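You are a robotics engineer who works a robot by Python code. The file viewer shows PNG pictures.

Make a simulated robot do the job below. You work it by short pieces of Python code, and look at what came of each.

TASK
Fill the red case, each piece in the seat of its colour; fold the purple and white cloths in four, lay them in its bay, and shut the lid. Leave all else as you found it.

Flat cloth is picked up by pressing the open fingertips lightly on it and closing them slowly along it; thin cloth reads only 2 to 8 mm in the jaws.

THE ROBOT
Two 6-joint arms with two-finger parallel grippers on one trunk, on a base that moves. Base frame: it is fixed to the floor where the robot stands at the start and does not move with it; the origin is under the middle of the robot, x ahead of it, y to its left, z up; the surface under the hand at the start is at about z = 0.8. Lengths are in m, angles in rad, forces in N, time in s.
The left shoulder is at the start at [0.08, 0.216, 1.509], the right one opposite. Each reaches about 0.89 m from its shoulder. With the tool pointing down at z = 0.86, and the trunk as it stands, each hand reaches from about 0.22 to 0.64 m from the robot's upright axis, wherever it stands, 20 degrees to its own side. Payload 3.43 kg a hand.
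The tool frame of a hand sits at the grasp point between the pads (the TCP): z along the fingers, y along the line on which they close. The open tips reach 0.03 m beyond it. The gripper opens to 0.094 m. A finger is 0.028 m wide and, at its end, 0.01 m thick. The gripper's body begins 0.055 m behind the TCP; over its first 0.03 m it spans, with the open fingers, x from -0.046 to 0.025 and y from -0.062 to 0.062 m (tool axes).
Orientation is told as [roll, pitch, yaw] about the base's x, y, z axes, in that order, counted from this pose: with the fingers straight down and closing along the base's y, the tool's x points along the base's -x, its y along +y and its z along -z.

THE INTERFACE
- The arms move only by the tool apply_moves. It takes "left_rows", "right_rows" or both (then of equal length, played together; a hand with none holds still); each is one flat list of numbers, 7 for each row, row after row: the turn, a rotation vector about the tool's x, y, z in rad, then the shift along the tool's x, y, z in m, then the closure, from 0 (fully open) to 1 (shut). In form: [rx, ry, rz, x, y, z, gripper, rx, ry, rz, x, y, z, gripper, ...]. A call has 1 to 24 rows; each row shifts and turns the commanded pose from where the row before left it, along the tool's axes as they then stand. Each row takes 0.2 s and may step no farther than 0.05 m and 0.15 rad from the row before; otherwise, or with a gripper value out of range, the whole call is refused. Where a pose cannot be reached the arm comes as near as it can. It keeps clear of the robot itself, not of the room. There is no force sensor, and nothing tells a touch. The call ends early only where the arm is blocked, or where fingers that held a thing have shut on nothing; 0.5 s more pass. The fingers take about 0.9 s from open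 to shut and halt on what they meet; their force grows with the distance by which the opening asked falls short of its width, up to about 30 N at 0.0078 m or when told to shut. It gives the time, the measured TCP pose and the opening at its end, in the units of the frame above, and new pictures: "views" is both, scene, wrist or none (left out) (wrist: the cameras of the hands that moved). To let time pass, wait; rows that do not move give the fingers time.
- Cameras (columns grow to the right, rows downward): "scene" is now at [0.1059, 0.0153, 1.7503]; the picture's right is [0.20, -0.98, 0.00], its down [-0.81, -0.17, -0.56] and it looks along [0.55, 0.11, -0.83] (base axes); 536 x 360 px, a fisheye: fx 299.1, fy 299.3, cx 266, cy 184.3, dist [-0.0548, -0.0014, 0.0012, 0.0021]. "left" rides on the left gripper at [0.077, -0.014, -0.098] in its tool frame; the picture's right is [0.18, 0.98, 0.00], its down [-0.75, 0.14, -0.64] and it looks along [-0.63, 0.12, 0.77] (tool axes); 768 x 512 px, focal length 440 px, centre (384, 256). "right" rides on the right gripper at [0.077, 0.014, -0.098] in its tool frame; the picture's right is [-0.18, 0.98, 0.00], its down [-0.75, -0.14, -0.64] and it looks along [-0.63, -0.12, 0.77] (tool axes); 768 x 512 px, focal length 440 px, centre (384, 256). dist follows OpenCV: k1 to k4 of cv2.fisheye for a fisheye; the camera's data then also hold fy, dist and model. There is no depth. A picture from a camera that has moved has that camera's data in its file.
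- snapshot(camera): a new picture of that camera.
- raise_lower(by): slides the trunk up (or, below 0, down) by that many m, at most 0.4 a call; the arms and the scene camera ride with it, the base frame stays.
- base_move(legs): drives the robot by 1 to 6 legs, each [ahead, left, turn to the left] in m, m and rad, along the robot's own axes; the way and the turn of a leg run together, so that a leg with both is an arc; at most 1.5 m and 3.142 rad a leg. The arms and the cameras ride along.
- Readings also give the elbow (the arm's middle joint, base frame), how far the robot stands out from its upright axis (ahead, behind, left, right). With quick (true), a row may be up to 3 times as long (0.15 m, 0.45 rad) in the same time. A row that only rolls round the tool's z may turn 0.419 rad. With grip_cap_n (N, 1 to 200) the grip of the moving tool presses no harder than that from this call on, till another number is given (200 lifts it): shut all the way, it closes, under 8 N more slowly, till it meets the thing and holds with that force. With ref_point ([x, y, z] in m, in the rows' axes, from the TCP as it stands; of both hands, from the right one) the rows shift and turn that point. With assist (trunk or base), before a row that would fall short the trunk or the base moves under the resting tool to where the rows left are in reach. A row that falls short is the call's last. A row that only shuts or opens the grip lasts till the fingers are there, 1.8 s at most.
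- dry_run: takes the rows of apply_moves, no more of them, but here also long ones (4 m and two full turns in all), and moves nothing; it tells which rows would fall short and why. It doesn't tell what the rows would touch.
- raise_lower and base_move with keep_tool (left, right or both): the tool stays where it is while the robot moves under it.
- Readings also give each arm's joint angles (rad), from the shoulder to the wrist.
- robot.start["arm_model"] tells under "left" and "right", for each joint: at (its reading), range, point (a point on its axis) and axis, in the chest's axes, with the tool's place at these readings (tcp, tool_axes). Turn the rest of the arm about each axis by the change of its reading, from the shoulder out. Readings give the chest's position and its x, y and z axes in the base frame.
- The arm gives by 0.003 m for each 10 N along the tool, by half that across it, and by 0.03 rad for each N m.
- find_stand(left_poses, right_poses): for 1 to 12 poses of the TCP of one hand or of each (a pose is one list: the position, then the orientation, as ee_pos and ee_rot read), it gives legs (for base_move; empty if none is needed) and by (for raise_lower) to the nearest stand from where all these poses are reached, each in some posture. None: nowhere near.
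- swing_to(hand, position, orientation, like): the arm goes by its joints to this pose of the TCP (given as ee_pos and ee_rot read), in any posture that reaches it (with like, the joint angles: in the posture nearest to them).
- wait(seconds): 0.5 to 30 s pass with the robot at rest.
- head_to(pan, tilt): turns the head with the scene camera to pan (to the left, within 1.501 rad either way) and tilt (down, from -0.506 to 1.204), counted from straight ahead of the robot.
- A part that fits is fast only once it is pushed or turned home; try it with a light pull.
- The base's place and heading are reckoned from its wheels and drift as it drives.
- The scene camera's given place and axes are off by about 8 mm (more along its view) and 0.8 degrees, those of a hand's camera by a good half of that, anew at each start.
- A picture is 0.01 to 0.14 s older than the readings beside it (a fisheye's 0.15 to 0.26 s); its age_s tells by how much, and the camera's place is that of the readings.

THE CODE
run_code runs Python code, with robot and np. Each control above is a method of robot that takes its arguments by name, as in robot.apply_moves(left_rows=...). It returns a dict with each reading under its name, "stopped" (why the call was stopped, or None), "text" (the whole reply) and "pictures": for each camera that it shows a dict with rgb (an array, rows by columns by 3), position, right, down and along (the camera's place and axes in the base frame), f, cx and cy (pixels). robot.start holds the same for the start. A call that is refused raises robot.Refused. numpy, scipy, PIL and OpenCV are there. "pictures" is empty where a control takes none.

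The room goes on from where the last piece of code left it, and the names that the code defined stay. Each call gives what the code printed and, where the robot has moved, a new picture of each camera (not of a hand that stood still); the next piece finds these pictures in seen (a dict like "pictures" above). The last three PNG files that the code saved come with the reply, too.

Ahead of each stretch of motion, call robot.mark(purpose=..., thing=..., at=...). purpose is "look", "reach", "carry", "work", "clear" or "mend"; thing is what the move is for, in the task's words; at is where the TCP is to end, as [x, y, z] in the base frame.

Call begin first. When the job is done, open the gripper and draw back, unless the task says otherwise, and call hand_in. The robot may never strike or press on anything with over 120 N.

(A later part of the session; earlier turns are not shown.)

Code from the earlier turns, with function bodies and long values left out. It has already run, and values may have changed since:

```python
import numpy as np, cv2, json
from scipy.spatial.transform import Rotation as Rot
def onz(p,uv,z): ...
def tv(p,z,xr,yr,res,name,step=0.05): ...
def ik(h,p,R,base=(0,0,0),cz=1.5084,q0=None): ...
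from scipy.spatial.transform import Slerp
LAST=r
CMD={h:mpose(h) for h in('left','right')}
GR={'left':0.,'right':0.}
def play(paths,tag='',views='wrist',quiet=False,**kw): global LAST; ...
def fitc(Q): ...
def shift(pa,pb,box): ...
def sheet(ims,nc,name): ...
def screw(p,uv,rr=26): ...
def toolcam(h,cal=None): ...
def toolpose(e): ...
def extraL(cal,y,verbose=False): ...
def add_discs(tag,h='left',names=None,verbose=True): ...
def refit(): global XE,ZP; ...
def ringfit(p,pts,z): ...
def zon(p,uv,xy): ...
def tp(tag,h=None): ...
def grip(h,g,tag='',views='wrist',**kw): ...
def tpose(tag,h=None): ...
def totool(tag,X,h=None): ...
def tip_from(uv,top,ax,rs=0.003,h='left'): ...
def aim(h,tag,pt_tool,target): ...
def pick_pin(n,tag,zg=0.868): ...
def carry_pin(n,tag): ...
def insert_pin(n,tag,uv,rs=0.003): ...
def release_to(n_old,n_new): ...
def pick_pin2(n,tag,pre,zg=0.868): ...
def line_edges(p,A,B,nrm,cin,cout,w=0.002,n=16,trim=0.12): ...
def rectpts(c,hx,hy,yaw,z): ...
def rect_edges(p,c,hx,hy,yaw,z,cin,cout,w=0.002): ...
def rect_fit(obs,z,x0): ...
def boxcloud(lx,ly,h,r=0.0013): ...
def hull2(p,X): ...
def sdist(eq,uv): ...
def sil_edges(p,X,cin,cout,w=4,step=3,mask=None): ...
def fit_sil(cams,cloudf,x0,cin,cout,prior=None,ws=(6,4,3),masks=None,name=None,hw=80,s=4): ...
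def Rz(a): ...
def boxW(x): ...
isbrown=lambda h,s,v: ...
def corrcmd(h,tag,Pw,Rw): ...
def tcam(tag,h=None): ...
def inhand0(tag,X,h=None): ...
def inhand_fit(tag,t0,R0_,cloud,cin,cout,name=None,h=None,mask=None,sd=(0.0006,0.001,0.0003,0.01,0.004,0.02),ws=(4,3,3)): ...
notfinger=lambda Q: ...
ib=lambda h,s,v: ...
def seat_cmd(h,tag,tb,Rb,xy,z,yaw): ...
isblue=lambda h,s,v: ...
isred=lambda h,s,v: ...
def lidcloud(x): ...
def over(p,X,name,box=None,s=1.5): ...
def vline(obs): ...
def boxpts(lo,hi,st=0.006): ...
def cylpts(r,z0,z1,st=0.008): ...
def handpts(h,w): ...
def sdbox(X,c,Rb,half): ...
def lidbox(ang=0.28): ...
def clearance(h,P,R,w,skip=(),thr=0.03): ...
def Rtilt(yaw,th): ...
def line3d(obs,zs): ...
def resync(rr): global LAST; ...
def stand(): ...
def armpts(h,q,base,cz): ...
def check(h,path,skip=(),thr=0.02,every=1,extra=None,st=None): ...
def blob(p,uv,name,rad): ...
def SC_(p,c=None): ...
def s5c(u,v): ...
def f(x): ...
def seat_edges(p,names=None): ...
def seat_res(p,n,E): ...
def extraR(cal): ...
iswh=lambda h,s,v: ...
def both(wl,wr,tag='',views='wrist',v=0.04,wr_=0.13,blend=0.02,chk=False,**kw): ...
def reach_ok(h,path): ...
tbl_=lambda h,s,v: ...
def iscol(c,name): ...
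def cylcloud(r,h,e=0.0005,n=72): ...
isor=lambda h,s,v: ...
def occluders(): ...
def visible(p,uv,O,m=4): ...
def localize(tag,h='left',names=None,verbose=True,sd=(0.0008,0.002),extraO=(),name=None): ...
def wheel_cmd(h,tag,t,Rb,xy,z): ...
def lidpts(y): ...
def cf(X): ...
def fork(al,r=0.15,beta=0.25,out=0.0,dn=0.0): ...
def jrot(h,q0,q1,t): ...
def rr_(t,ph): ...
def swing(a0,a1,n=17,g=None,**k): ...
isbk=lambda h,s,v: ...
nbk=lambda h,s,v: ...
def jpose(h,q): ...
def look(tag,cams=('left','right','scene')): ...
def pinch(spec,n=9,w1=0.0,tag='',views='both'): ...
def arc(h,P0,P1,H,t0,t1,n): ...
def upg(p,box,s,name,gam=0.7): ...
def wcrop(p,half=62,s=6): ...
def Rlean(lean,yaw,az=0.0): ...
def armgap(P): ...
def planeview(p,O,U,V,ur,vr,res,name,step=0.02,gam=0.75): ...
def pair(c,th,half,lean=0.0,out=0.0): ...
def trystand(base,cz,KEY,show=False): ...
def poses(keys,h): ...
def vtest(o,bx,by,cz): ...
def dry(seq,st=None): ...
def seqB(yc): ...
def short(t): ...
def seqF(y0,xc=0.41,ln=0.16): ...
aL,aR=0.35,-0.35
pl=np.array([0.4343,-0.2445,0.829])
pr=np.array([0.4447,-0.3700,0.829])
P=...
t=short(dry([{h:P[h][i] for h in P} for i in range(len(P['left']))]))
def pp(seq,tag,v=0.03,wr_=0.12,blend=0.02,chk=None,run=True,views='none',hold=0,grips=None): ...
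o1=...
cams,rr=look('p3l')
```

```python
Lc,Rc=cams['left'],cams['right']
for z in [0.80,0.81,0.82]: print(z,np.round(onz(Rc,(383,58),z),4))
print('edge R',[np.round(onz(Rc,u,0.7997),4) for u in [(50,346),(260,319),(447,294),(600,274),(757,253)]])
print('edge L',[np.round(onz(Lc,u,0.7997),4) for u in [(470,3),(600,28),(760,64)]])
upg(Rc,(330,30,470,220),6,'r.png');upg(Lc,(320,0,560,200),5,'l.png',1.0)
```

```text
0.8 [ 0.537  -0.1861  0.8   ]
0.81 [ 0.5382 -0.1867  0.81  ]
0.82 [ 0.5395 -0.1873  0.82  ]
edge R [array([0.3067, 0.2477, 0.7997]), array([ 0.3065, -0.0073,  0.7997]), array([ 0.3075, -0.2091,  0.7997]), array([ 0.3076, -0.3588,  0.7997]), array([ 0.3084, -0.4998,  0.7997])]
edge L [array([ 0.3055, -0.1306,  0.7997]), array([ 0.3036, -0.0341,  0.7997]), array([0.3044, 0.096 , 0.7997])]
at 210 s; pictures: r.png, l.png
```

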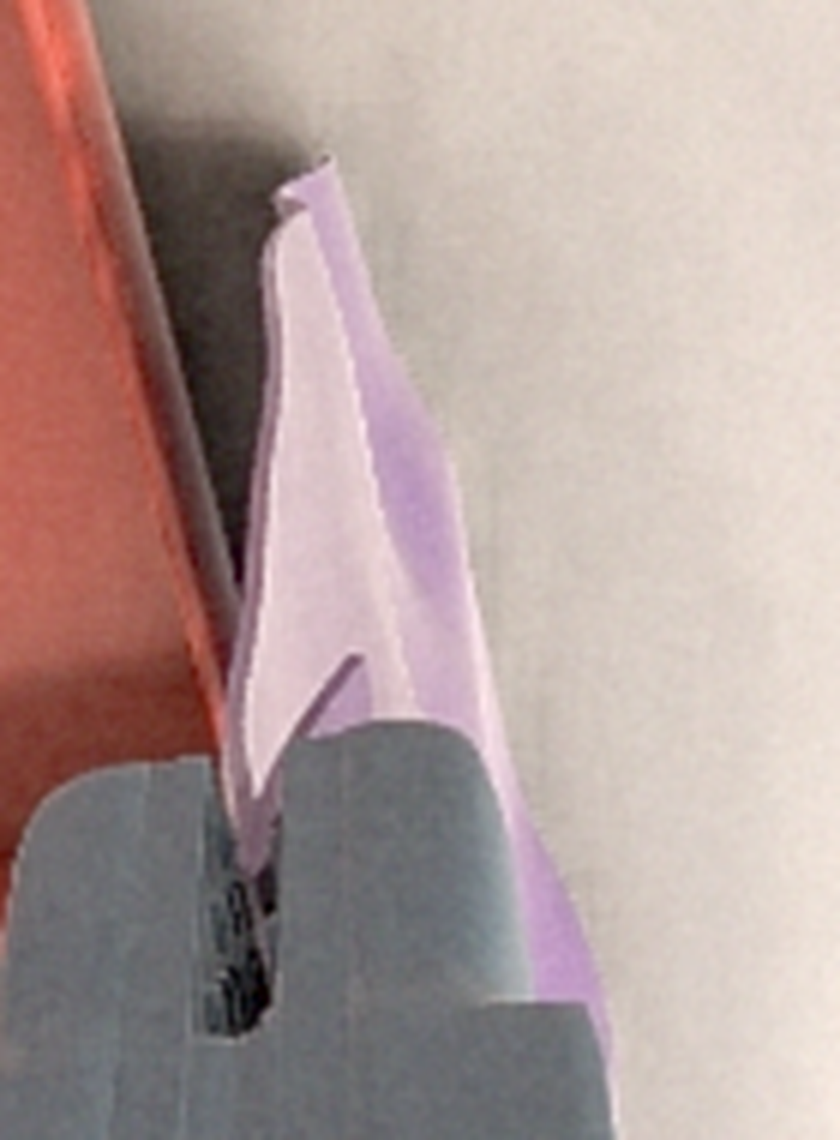

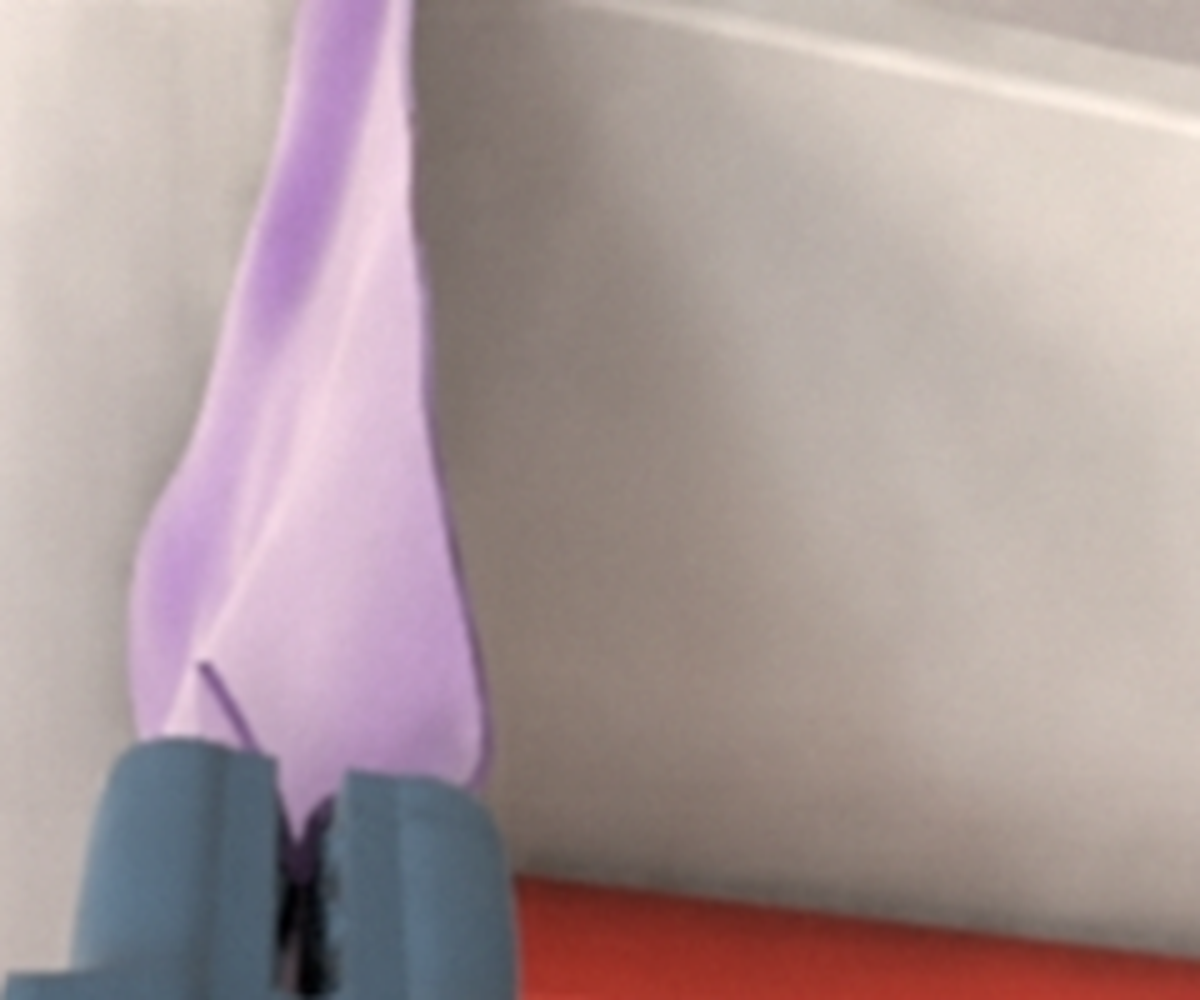

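```python
H=np.pi/2
rr=pp([pair((0.408,-0.215,1.036),H,0.114,0.06),pair((0.409,-0.255,0.995),H,0.114,0.0),pair((0.409,-0.30,0.945),H,0.114,0.0),pair((0.409,-0.338,0.897),H,0.114,0.0)],'p3m',v=0.016,wr_=0.1,chk=5)
cams,rr=look('p3n')
tv(cams['scene'],0.802,(0.26,0.60),(-0.42,-0.12),0.0004,'s.png',0.02)
```

```text
left
0 [ 0.293 -0.197  1.049]  [-0.78 -0.49  2.44 -0.09 -1.86  0.75] {}
5 [ 0.295 -0.251  0.999]  [-0.87 -0.35  2.2  -0.   -1.85  0.86] {}
10 [ 0.295 -0.3    0.944]  [-0.99 -0.24  1.94  0.   -1.7   0.98] {}
15 [ 0.295 -0.338  0.897]  [-1.06 -0.15  1.71  0.   -1.56  1.05] {}
right
0 [ 0.521 -0.197  1.049]  [-0.73  0.34  1.59 -0.09 -1.83 -2.43] {}
5 [ 0.523 -0.251  0.999]  [-0.6   0.28  1.52 -0.   -1.8  -2.54] {}
10 [ 0.523 -0.3    0.944]  [-0.5   0.2   1.46  0.   -1.66 -2.63] {}
15 [ 0.523 -0.338  0.897]  [-0.42  0.16  1.36  0.   -1.52 -2.71] {}
[43, 45, 43, 40, 36, 33, 30, 28, 24, 20, 16, 13, 9, 5, 2, 1]
16 rows: every row is in reach
left pos [ 0.2955 -0.3383  0.8976] rot [-0.005, -0.002, 0.004] w 0.0025 | meas-cmd mm [ 0.5 -0.3  0.6] rot [-0.005 -0.002  0.004] q [-1.051, -0.159, 0.0, 1.724, 0.0, -1.559, 1.061]
right pos [ 0.5227 -0.3379  0.8976] rot [-0.007, 0.005, -3.142] w 0.0022 | meas-cmd mm [-0.3  0.1  0.6] rot [ 0.007 -0.005 -0.   ] q [-0.435, 0.166, 0.0, 1.36, 0.003, -1.518, -2.716]
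t 214.1 chest [0.0682, -0.2938, 1.5053] stopped None
at 214 s; pictures: scene, right, left, s.png
```

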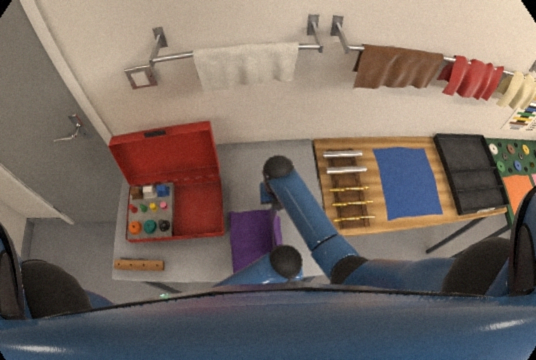

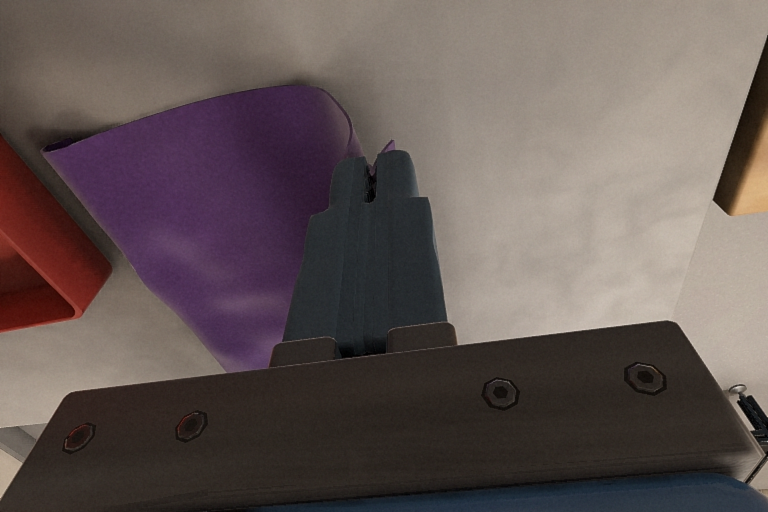

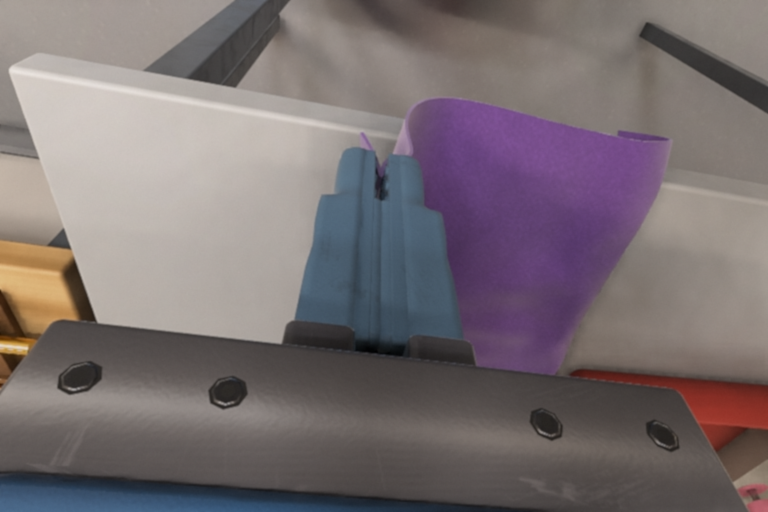

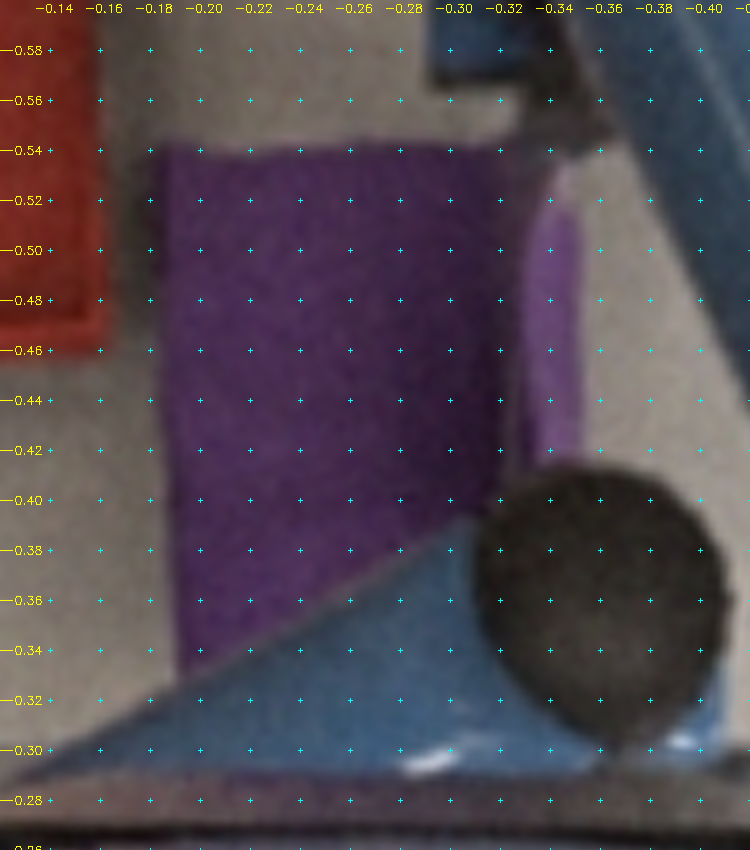

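```python
Lc,Rc=cams['left'],cams['right']
upg(Lc,(560,90,720,230),6,'l.png',1.0);upg(Rc,(20,90,260,380),4,'r.png',0.6)
print([np.round(onz(Lc,u,0.803),4) for u in [(617,131),(669,139),(662,182),(450,98),(560,122)]])
print([np.round(onz(Rc,u,0.803),4) for u in [(42,150),(72,143),(145,283),(232,372),(290,84)]])
```

```text
[array([ 0.2835, -0.2286,  0.803 ]), array([ 0.2826, -0.2031,  0.803 ]), array([ 0.3039, -0.1929,  0.803 ]), array([ 0.283 , -0.3076,  0.803 ]), array([ 0.2843, -0.256 ,  0.803 ])]
[array([ 0.5348, -0.1758,  0.803 ]), array([ 0.5354, -0.1922,  0.803 ]), array([ 0.4456, -0.1776,  0.803 ]), array([ 0.3509, -0.1927,  0.803 ]), array([ 0.5425, -0.3021,  0.803 ])]
at 214 s; pictures: l.png, r.png
```

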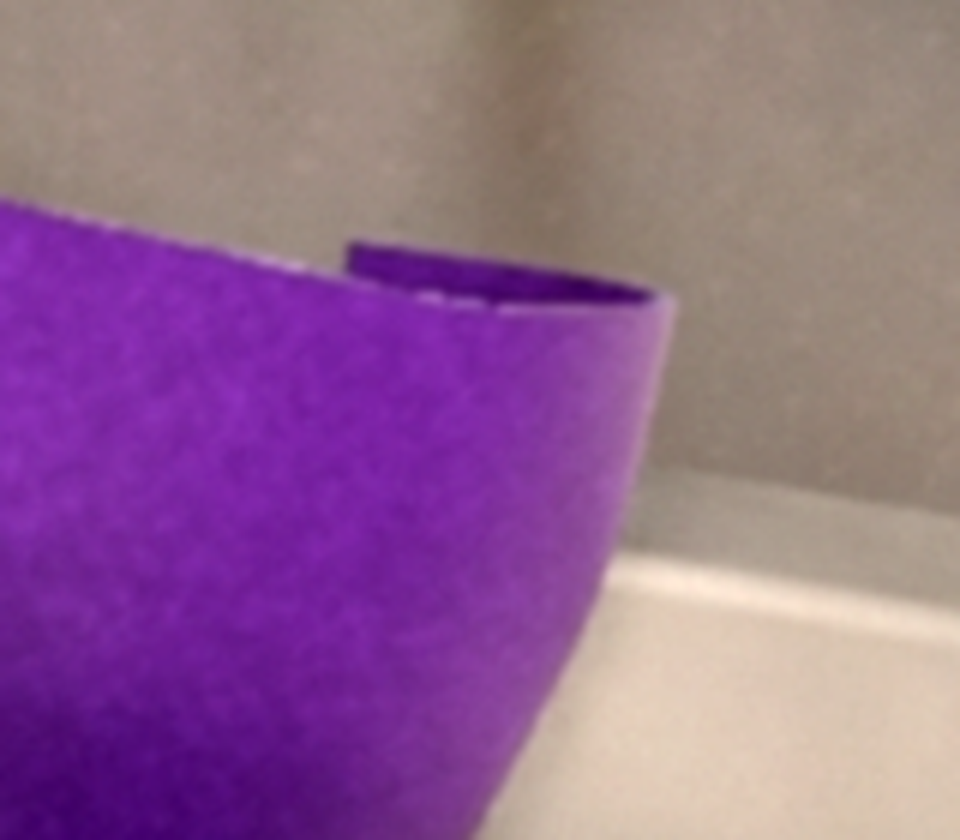

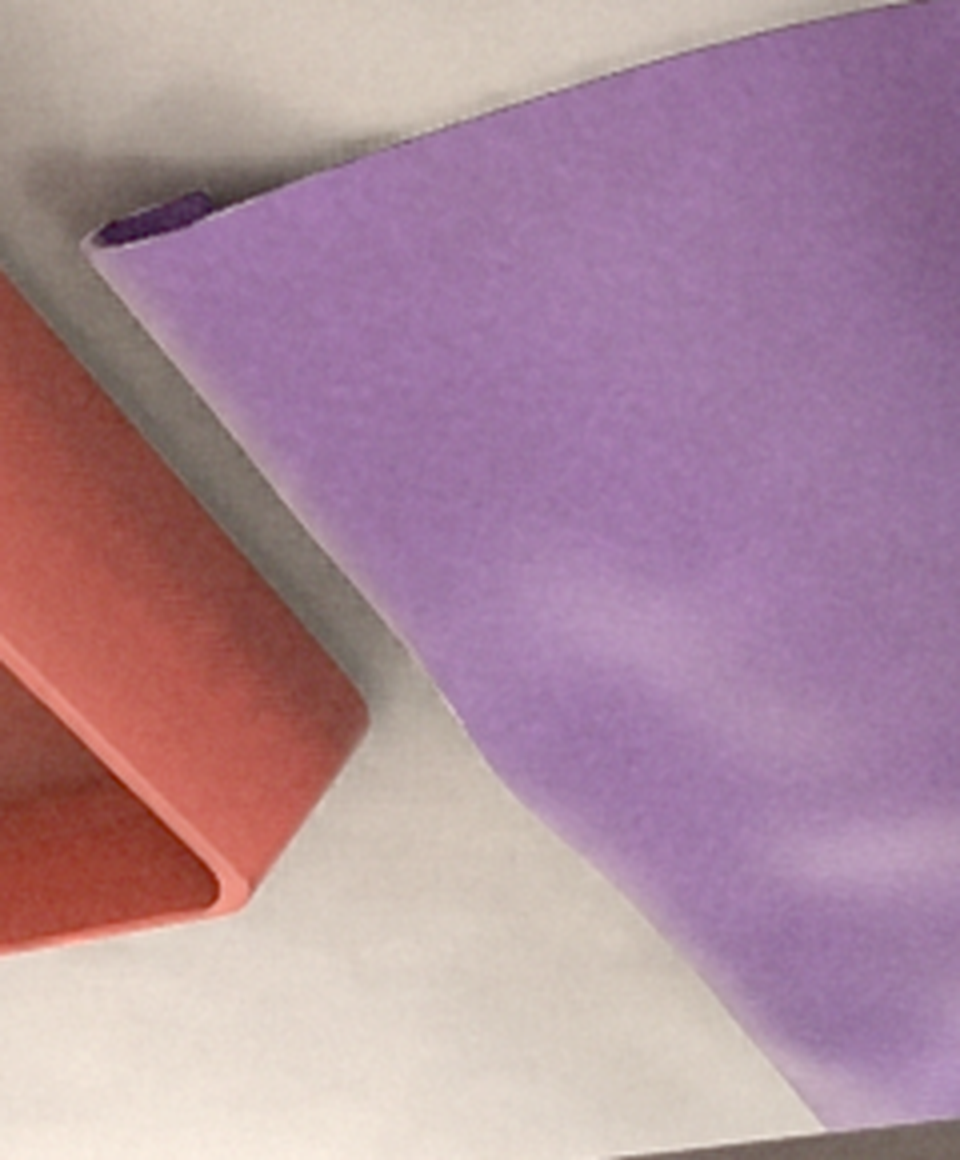

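```python
base,cz=stand()
def pairS(c,half,lean,side=0.0):
    o=pair(c,np.pi/2,half,lean)
    return {h:(o[h][0],Rot.from_euler('x',side).as_matrix()@o[h][1]) for h in o}
for xc,z,ln,sd in [(0.409,1.066,0.2,0),(0.409,1.07,0.22,0),(0.415,1.075,0.25,0),(0.425,1.08,0.28,0),(0.409,1.07,0.1,-0.3),(0.409,1.075,0.1,-0.4),(0.409,1.075,0.25,0.3),(0.409,1.075,0.0,-0.5)]:
    o=pairS((xc,-0.185,z),0.114,ln,sd);out=[]
    for h in o:
        q,e=ik(h,o[h][0],o[h][1],base,cz,np.array(LAST[h+'_joint angles']));out.append((np.round(q[[3,5]],2).tolist(),round(e*1000,1)))
    print(xc,z,ln,sd,out,short(dry([pairS((0.409,-0.25,1.0),0.114,0.03),o])))
```

```text
0.409 1.066 0.2 0 [([2.52, -1.83], np.float64(0.0)), ([1.63, -1.82], np.float64(0.0))] every row is in reach
0.409 1.07 0.22 0 [([2.53, -1.83], np.float64(0.0)), ([1.64, -1.82], np.float64(0.0))] every row is in reach
0.415 1.075 0.25 0 [([2.54, -1.82], np.float64(0.0)), ([1.65, -1.81], np.float64(0.0))] every row is in reach
0.425 1.08 0.28 0 [([2.54, -1.81], np.float64(0.0)), ([1.65, -1.79], np.float64(0.0))] every row is in reach
0.409 1.07 0.1 -0.3 [([2.54, -1.73], np.float64(0.0)), ([1.37, -2.01], np.float64(0.4))] every row is in reach
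0.409 1.075 0.1 -0.4 [([2.54, -1.72], np.float64(0.0)), ([1.26, -2.01], np.float64(10.7))] right hand would fall short: row 2 (row 2: joint 5 at its end (1 is at the shoulder); short by 0.016 m and 0.07 rad
0.409 1.075 0.25 0.3 [([2.43, -2.01], np.float64(19.2)), ([1.8, -1.64], np.float64(0.0))] left hand would fall short: row 2 (row 2: joint 5 at its end (1 is at the shoulder); short by 0.034 m and 0.122 rad
0.409 1.075 0.0 -0.5 [([2.49, -1.85], np.float64(0.0)), ([0.97, -2.01], np.float64(23.3))] right hand would fall short: row 2 (row 2: joint 5 at its end (1 is at the shoulder); short by 0.036 m and 0.175 rad
at 214 s; pictures: scene
```

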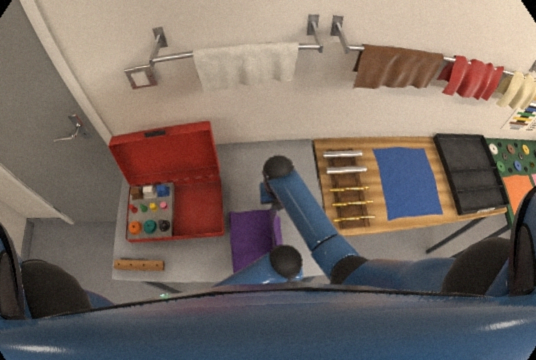

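```python
robot.mark(purpose='mend',thing='purple cloth (tucked edge)',at=[0.294,-0.188,1.084])
rr=pp([pair((0.409,-0.29,0.96),H,0.114,0.0),pair((0.408,-0.235,1.035),H,0.114,0.04),pair((0.406,-0.20,1.078),H,0.114,0.12),pair((0.406,-0.186,1.084),H,0.114,0.13)],'p3o',v=0.022,wr_=0.1,chk=6)
cams,rr=look('p3p');Lc,Rc=cams['left'],cams['right']
upg(Rc,(330,30,470,220),6,'r.png');upg(Lc,(320,0,560,200),5,'l.png',1.0)
```

```text
left
0 [ 0.295 -0.331  0.906]  [-1.05 -0.17  1.76  0.   -1.59  1.04] {}
6 [ 0.294 -0.256  1.006]  [-0.9  -0.34  2.21 -0.02 -1.86  0.89] {}
12 [ 0.292 -0.186  1.084]  [-0.75 -0.48  2.55 -0.09 -1.97  0.7 ] {}
right
0 [ 0.523 -0.331  0.906]  [-0.44  0.17  1.38  0.   -1.55 -2.7 ] {}
6 [ 0.522 -0.256  1.006]  [-0.59  0.26  1.57 -0.01 -1.81 -2.54] {}
12 [ 0.52  -0.186  1.084]  [-0.75  0.38  1.64 -0.09 -1.92 -2.42] {}
[4, 9, 14, 19, 24, 27, 31, 35, 38, 37, 36, 37, 38]
13 rows: every row is in reach
left pos [ 0.2924 -0.1855  1.084 ] rot [-0.009, -0.129, 0.0] w 0.0025 | meas-cmd mm [0.4 0.5 0. ] rot [-0.009  0.001 -0.001] q [-0.728, -0.496, 0.0, 2.562, -0.087, -1.963, 0.696]
right pos [ 0.5199 -0.1862  1.0855] rot [-0.004, 0.127, -3.136] w 0.0022 | meas-cmd mm [-0.1 -0.2  1.5] rot [0.004 0.003 0.006] q [-0.756, 0.389, 0.0, 1.632, -0.089, -1.922, -2.433]
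t 217.1 chest [0.0681, -0.2935, 1.5053] stopped None
at 218 s; pictures: scene, right, left, r.png, l.png
```

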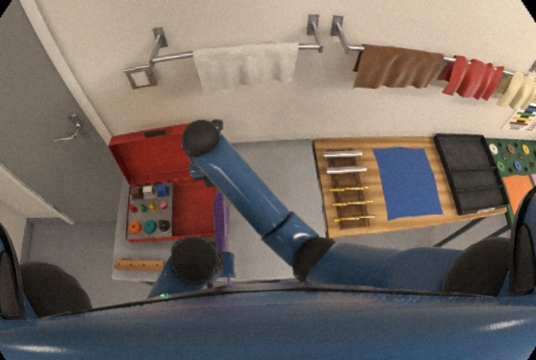

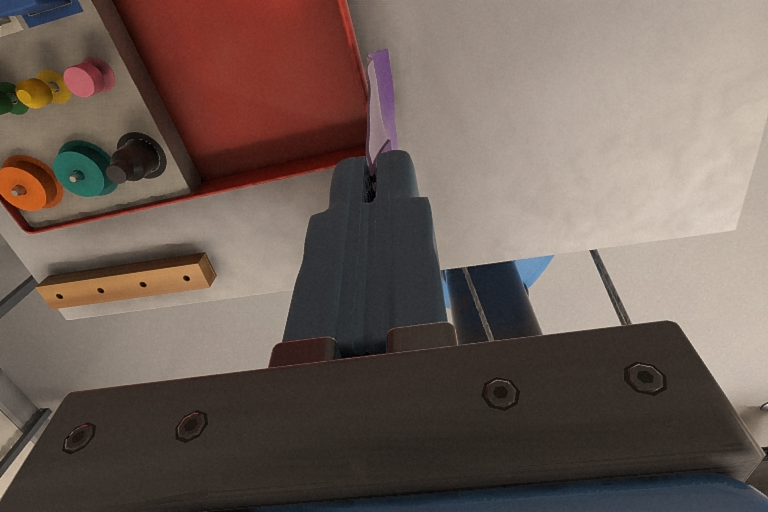

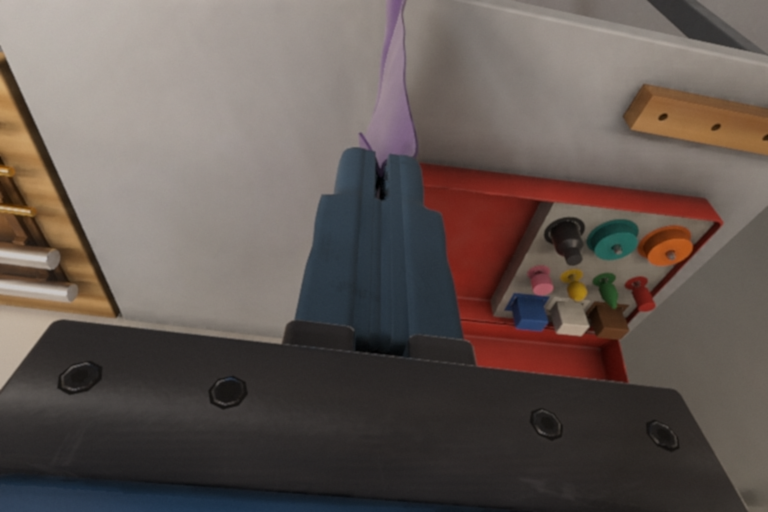

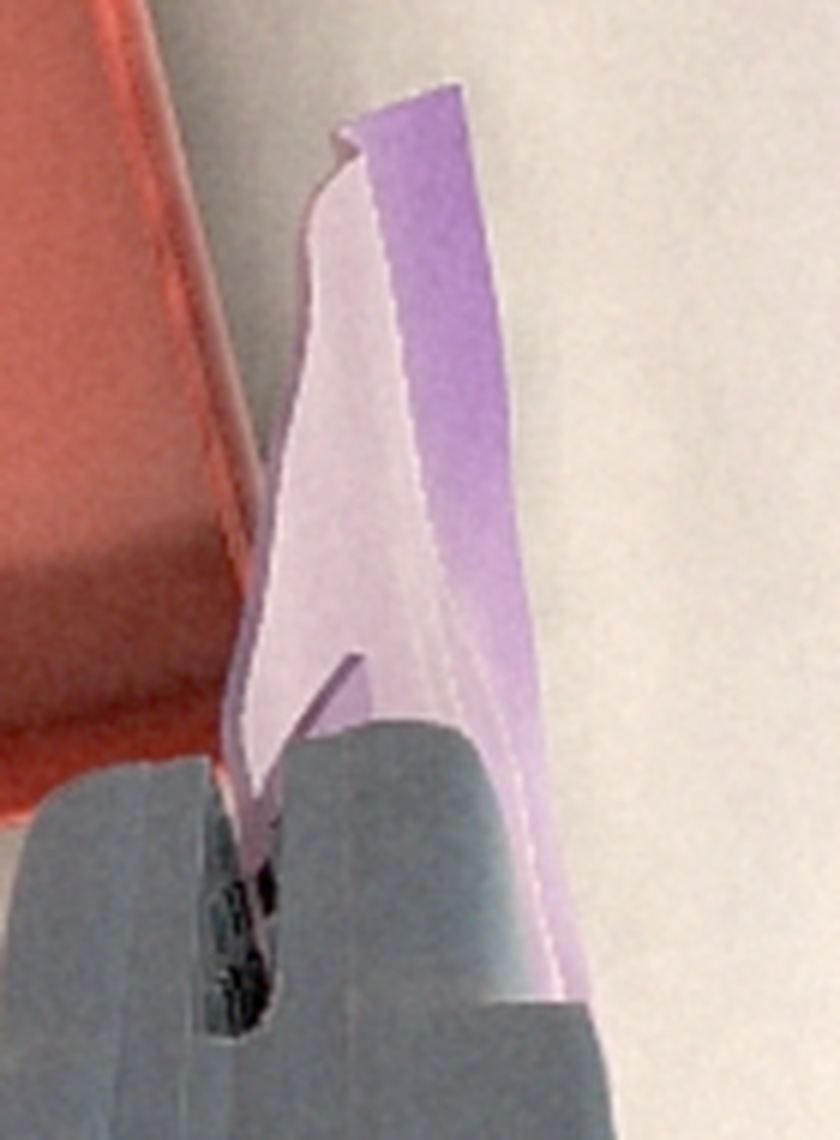

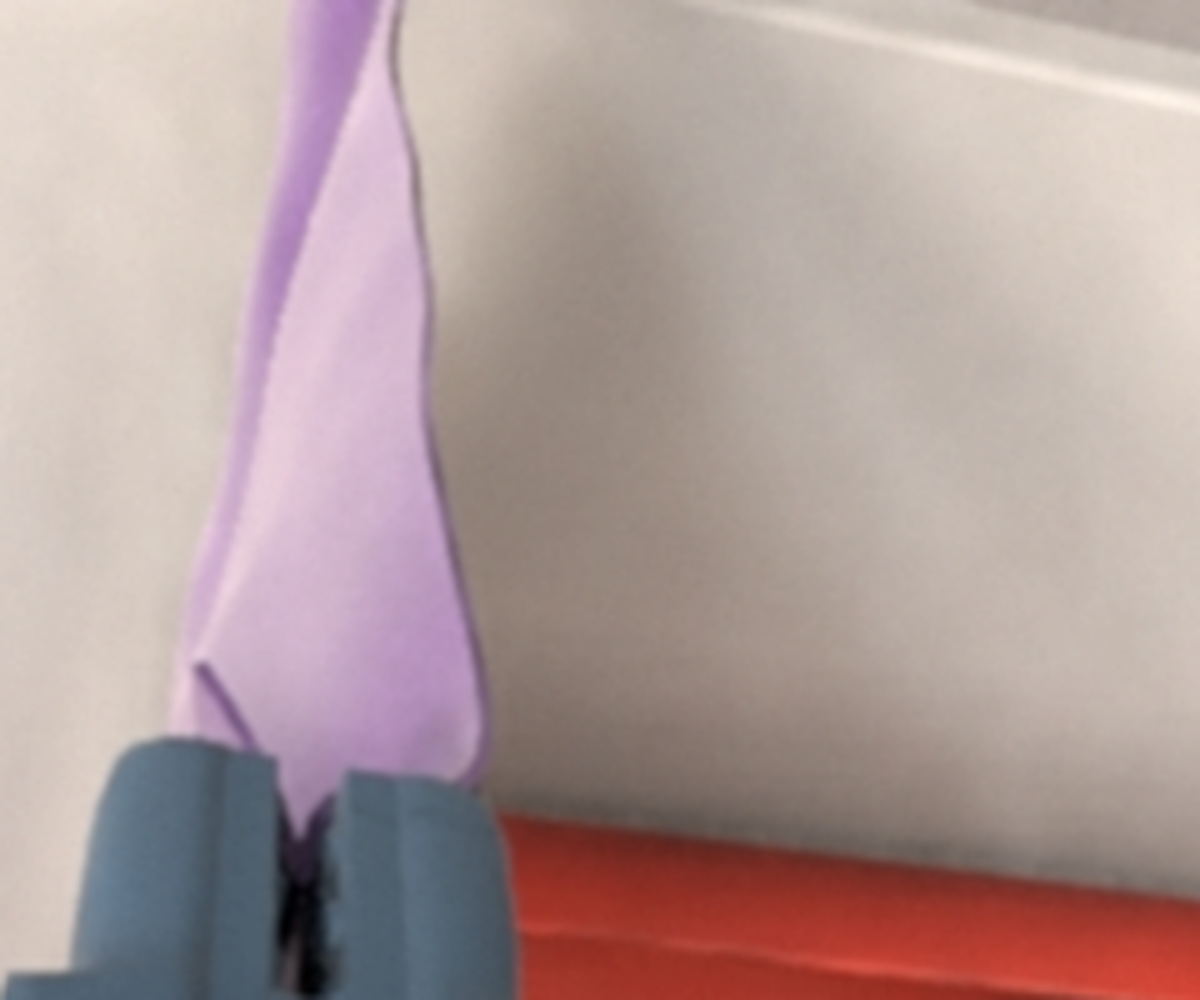

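```python
print([np.round(onz(Rc,u,z),4) for u,z in [((407,44),0.833),((386,52),0.853)]])
for y,z,ln in [(-0.25,1.07,0.1),(-0.29,1.07,0.1),(-0.32,1.07,0.1),(-0.335,1.06,0.08),(-0.335,1.07,0.1),(-0.335,1.07,0.2),(-0.32,1.05,0.05),(-0.28,1.0,0.0)]:
    o=pair((0.407,y,z),H,0.114,ln)
    print(y,z,ln,armgap({h:[(o[h][0],o[h][1],1.0)] for h in o}),short(dry([o])))
```

```text
[array([ 0.5363, -0.2018,  0.833 ]), array([ 0.5366, -0.1866,  0.853 ])]
-0.25 1.07 0.1 [20] every row is in reach
-0.29 1.07 0.1 [6] left hand would fall short: row 1 (row 1: joint 5 at its end (1 is at the shoulder); short by 0.047 m and 0.035 rad
-0.32 1.07 0.1 [-6] left hand would fall short: row 1 (row 1: joint 5 at its end (1 is at the shoulder); short by 0.079 m and 0.035 rad
-0.335 1.06 0.08 [-8] left hand would fall short: row 1 (row 1: joint 5 at its end (1 is at the shoulder); short by 0.085 m and 0.035 rad
-0.335 1.07 0.1 [-11] left hand would fall short: row 1 (row 1: joint 5 at its end (1 is at the shoulder); short by 0.1 m and 0.035 rad
-0.335 1.07 0.2 [-13] left hand would fall short: row 1 (row 1: the arm would meet the robot's body; short by 0.047 m and 0.017 rad
-0.32 1.05 0.05 [2] every row is in reach
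-0.28 1.0 0.0 [22] every row is in reach
at 220 s; pictures: scene
```

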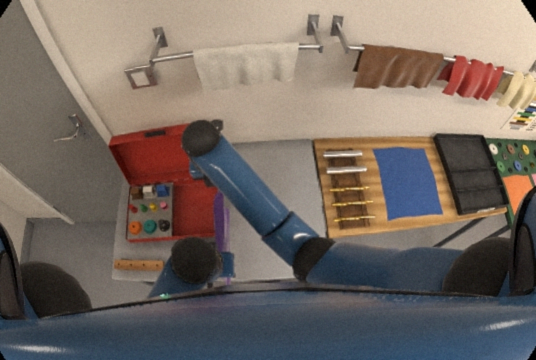

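```python
for y,z,ln in [(-0.30,1.07,0.14),(-0.31,1.066,0.13),(-0.315,1.064,0.12),(-0.32,1.062,0.11),(-0.32,1.066,0.14),(-0.325,1.058,0.1),(-0.31,1.07,0.15)]:
    o=pair((0.407,y,z),H,0.114,ln)
    print(y,z,ln,armgap({h:[(o[h][0],o[h][1],1.0)] for h in o}),short(dry([pair((0.407,-0.25,1.075),H,0.114,0.14),o])))
```

```text
-0.3 1.07 0.14 [1] left hand would fall short: row 2 (row 2: joint 5 at its end (1 is at the shoulder); short by 0.009 m and 0.0 rad
-0.31 1.066 0.13 [-2] left hand would fall short: row 2 (row 2: the arm would meet the robot's body; short by 0.01 m and 0.017 rad
-0.315 1.064 0.12 [-3] left hand would fall short: row 2 (row 2: joint 5 at its end (1 is at the shoulder); short by 0.011 m and 0.017 rad
-0.32 1.062 0.11 [-4] left hand would fall short: row 2 (row 2: joint 5 at its end (1 is at the shoulder); short by 0.024 m and 0.017 rad
-0.32 1.066 0.14 [-6] left hand would fall short: row 2 (row 2: the arm would meet the robot's body; short by 0.024 m and 0.0 rad
-0.325 1.058 0.1 [-4] left hand would fall short: row 2 (row 2: the arm would meet the robot's body; short by 0.01 m and 0.017 rad
-0.31 1.07 0.15 [-3] left hand would fall short: row 2 (row 2: joint 5 at its end (1 is at the shoulder); short by 0.02 m and 0.0 rad
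at 220 s; pictures: scene
```

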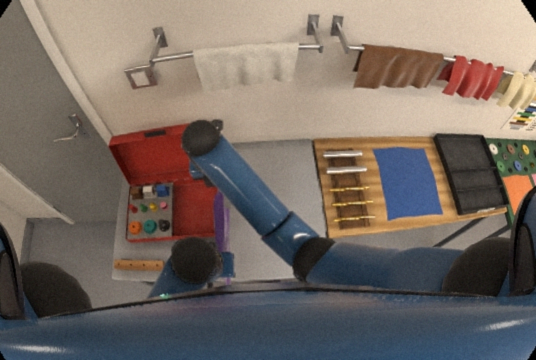

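```python
robot.mark(purpose='work',thing='purple cloth (first fold)',at=[0.294,-0.25,1.045])
rr=pp([pair((0.406,-0.188,1.061),H,0.114,0.1),pair((0.407,-0.22,1.052),H,0.114,0.07),pair((0.407,-0.252,1.044),H,0.114,0.05)],'p3q',v=0.014,wr_=0.1,blend=0.006)
cams,rr=look('p3r');Lc,Rc=cams['left'],cams['right']
upg(Rc,(280,30,470,220),5,'r.png');upg(Lc,(320,0,560,200),5,'l.png',1.0)
```

```text
8 rows: every row is in reach
left pos [ 0.2938 -0.2514  1.0439] rot [-0.005, -0.054, 0.002] w 0.0025 | meas-cmd mm [ 0.8  0.6 -0.1] rot [-0.005 -0.004  0.002] q [-0.904, -0.346, 0.0, 2.34, -0.044, -1.957, 0.895]
right pos [ 0.5206 -0.2523  1.0447] rot [-0.005, 0.049, 3.14] w 0.0022 | meas-cmd mm [-0.4 -0.3  0.7] rot [ 0.005  0.001 -0.001] q [-0.621, 0.281, 0.0, 1.665, -0.024, -1.902, -2.534]
t 221.8 chest [0.0684, -0.2938, 1.5053] stopped None
at 222 s; pictures: scene, right, left, r.png, l.png
```

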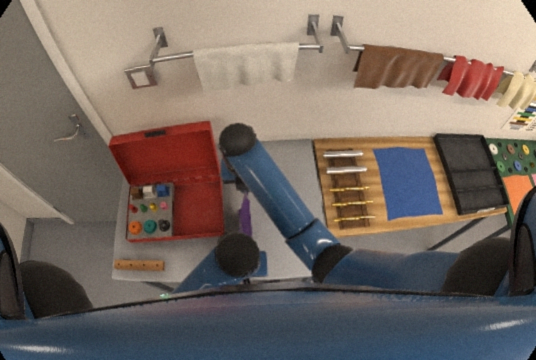

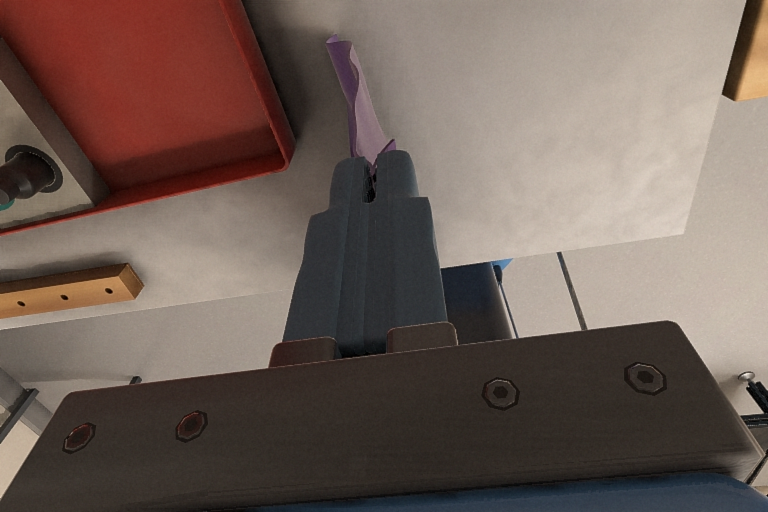

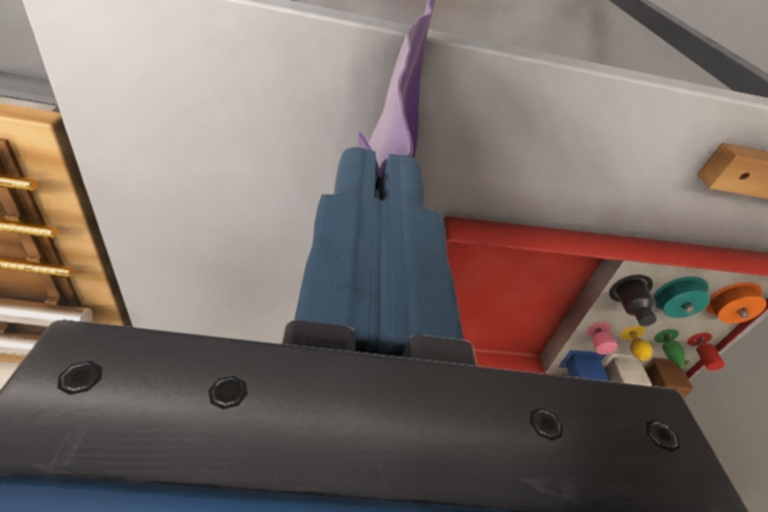

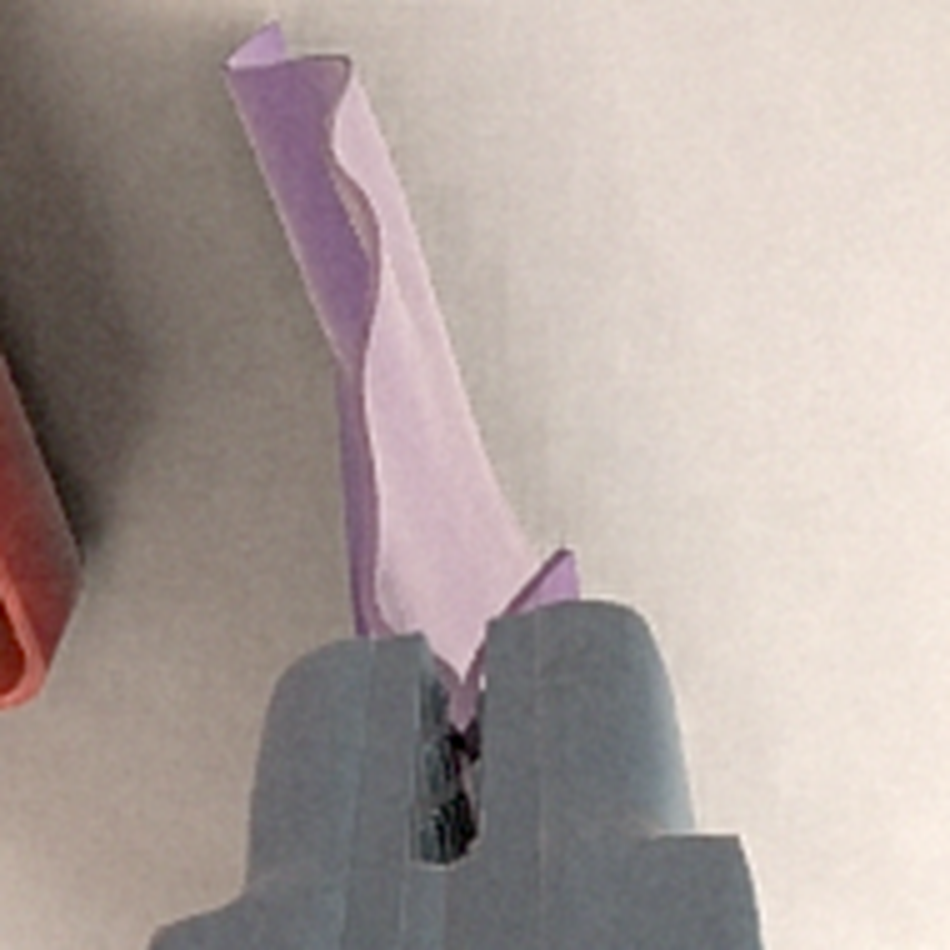

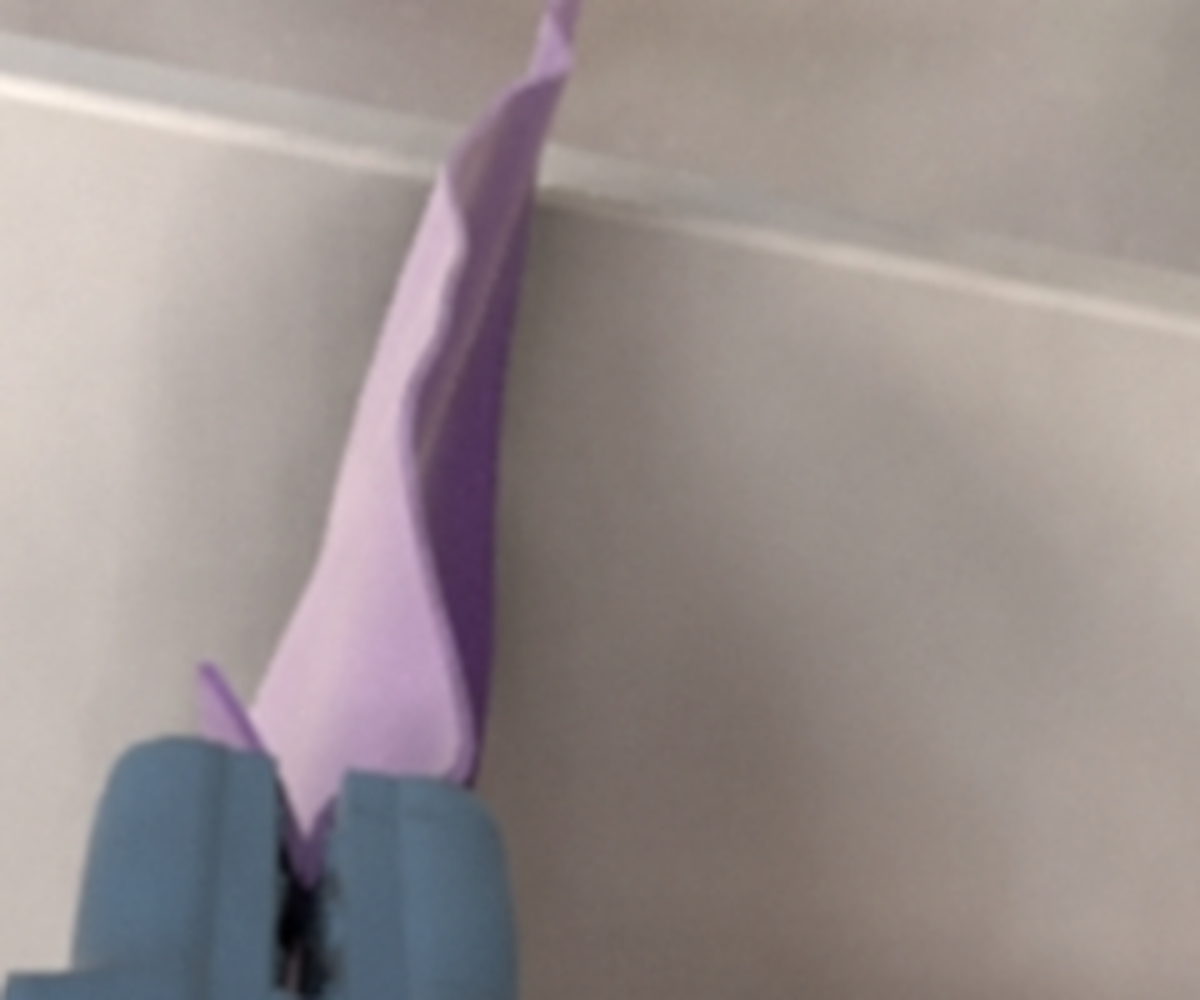

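```python
print([np.round(onz(Rc,u,z),4) for u,z in [((335,34),0.801),((325,43),0.825)]])
rr=pp([pair((0.408,-0.288,1.028),H,0.114,0.02)],'p3s',v=0.014,wr_=0.1,blend=0.006)
cams,rr=look('p3t');Lc,Rc=cams['left'],cams['right']
upg(Rc,(240,10,450,220),5,'r.png');upg(Lc,(320,0,560,200),5,'l.png',1.0)
```

```text
[array([ 0.5351, -0.2183,  0.801 ]), array([ 0.5351, -0.2139,  0.825 ])]
5 rows: every row is in reach
left pos [ 0.294  -0.2874  1.0278] rot [-0.009, -0.024, 0.0] w 0.0025 | meas-cmd mm [ 0.   0.6 -0.2] rot [-0.009 -0.004 -0.   ] q [-0.97, -0.262, 0.0, 2.225, -0.016, -1.941, 0.97]
right pos [ 0.5217 -0.2881  1.0292] rot [-0.005, 0.019, -3.138] w 0.0022 | meas-cmd mm [-0.3 -0.1  1.2] rot [0.005 0.001 0.004] q [-0.545, 0.236, 0.0, 1.681, -0.007, -1.897, -2.609]
t 223.6 chest [0.0682, -0.2939, 1.5053] stopped None
at 224 s; pictures: scene, right, left, r.png, l.png
```

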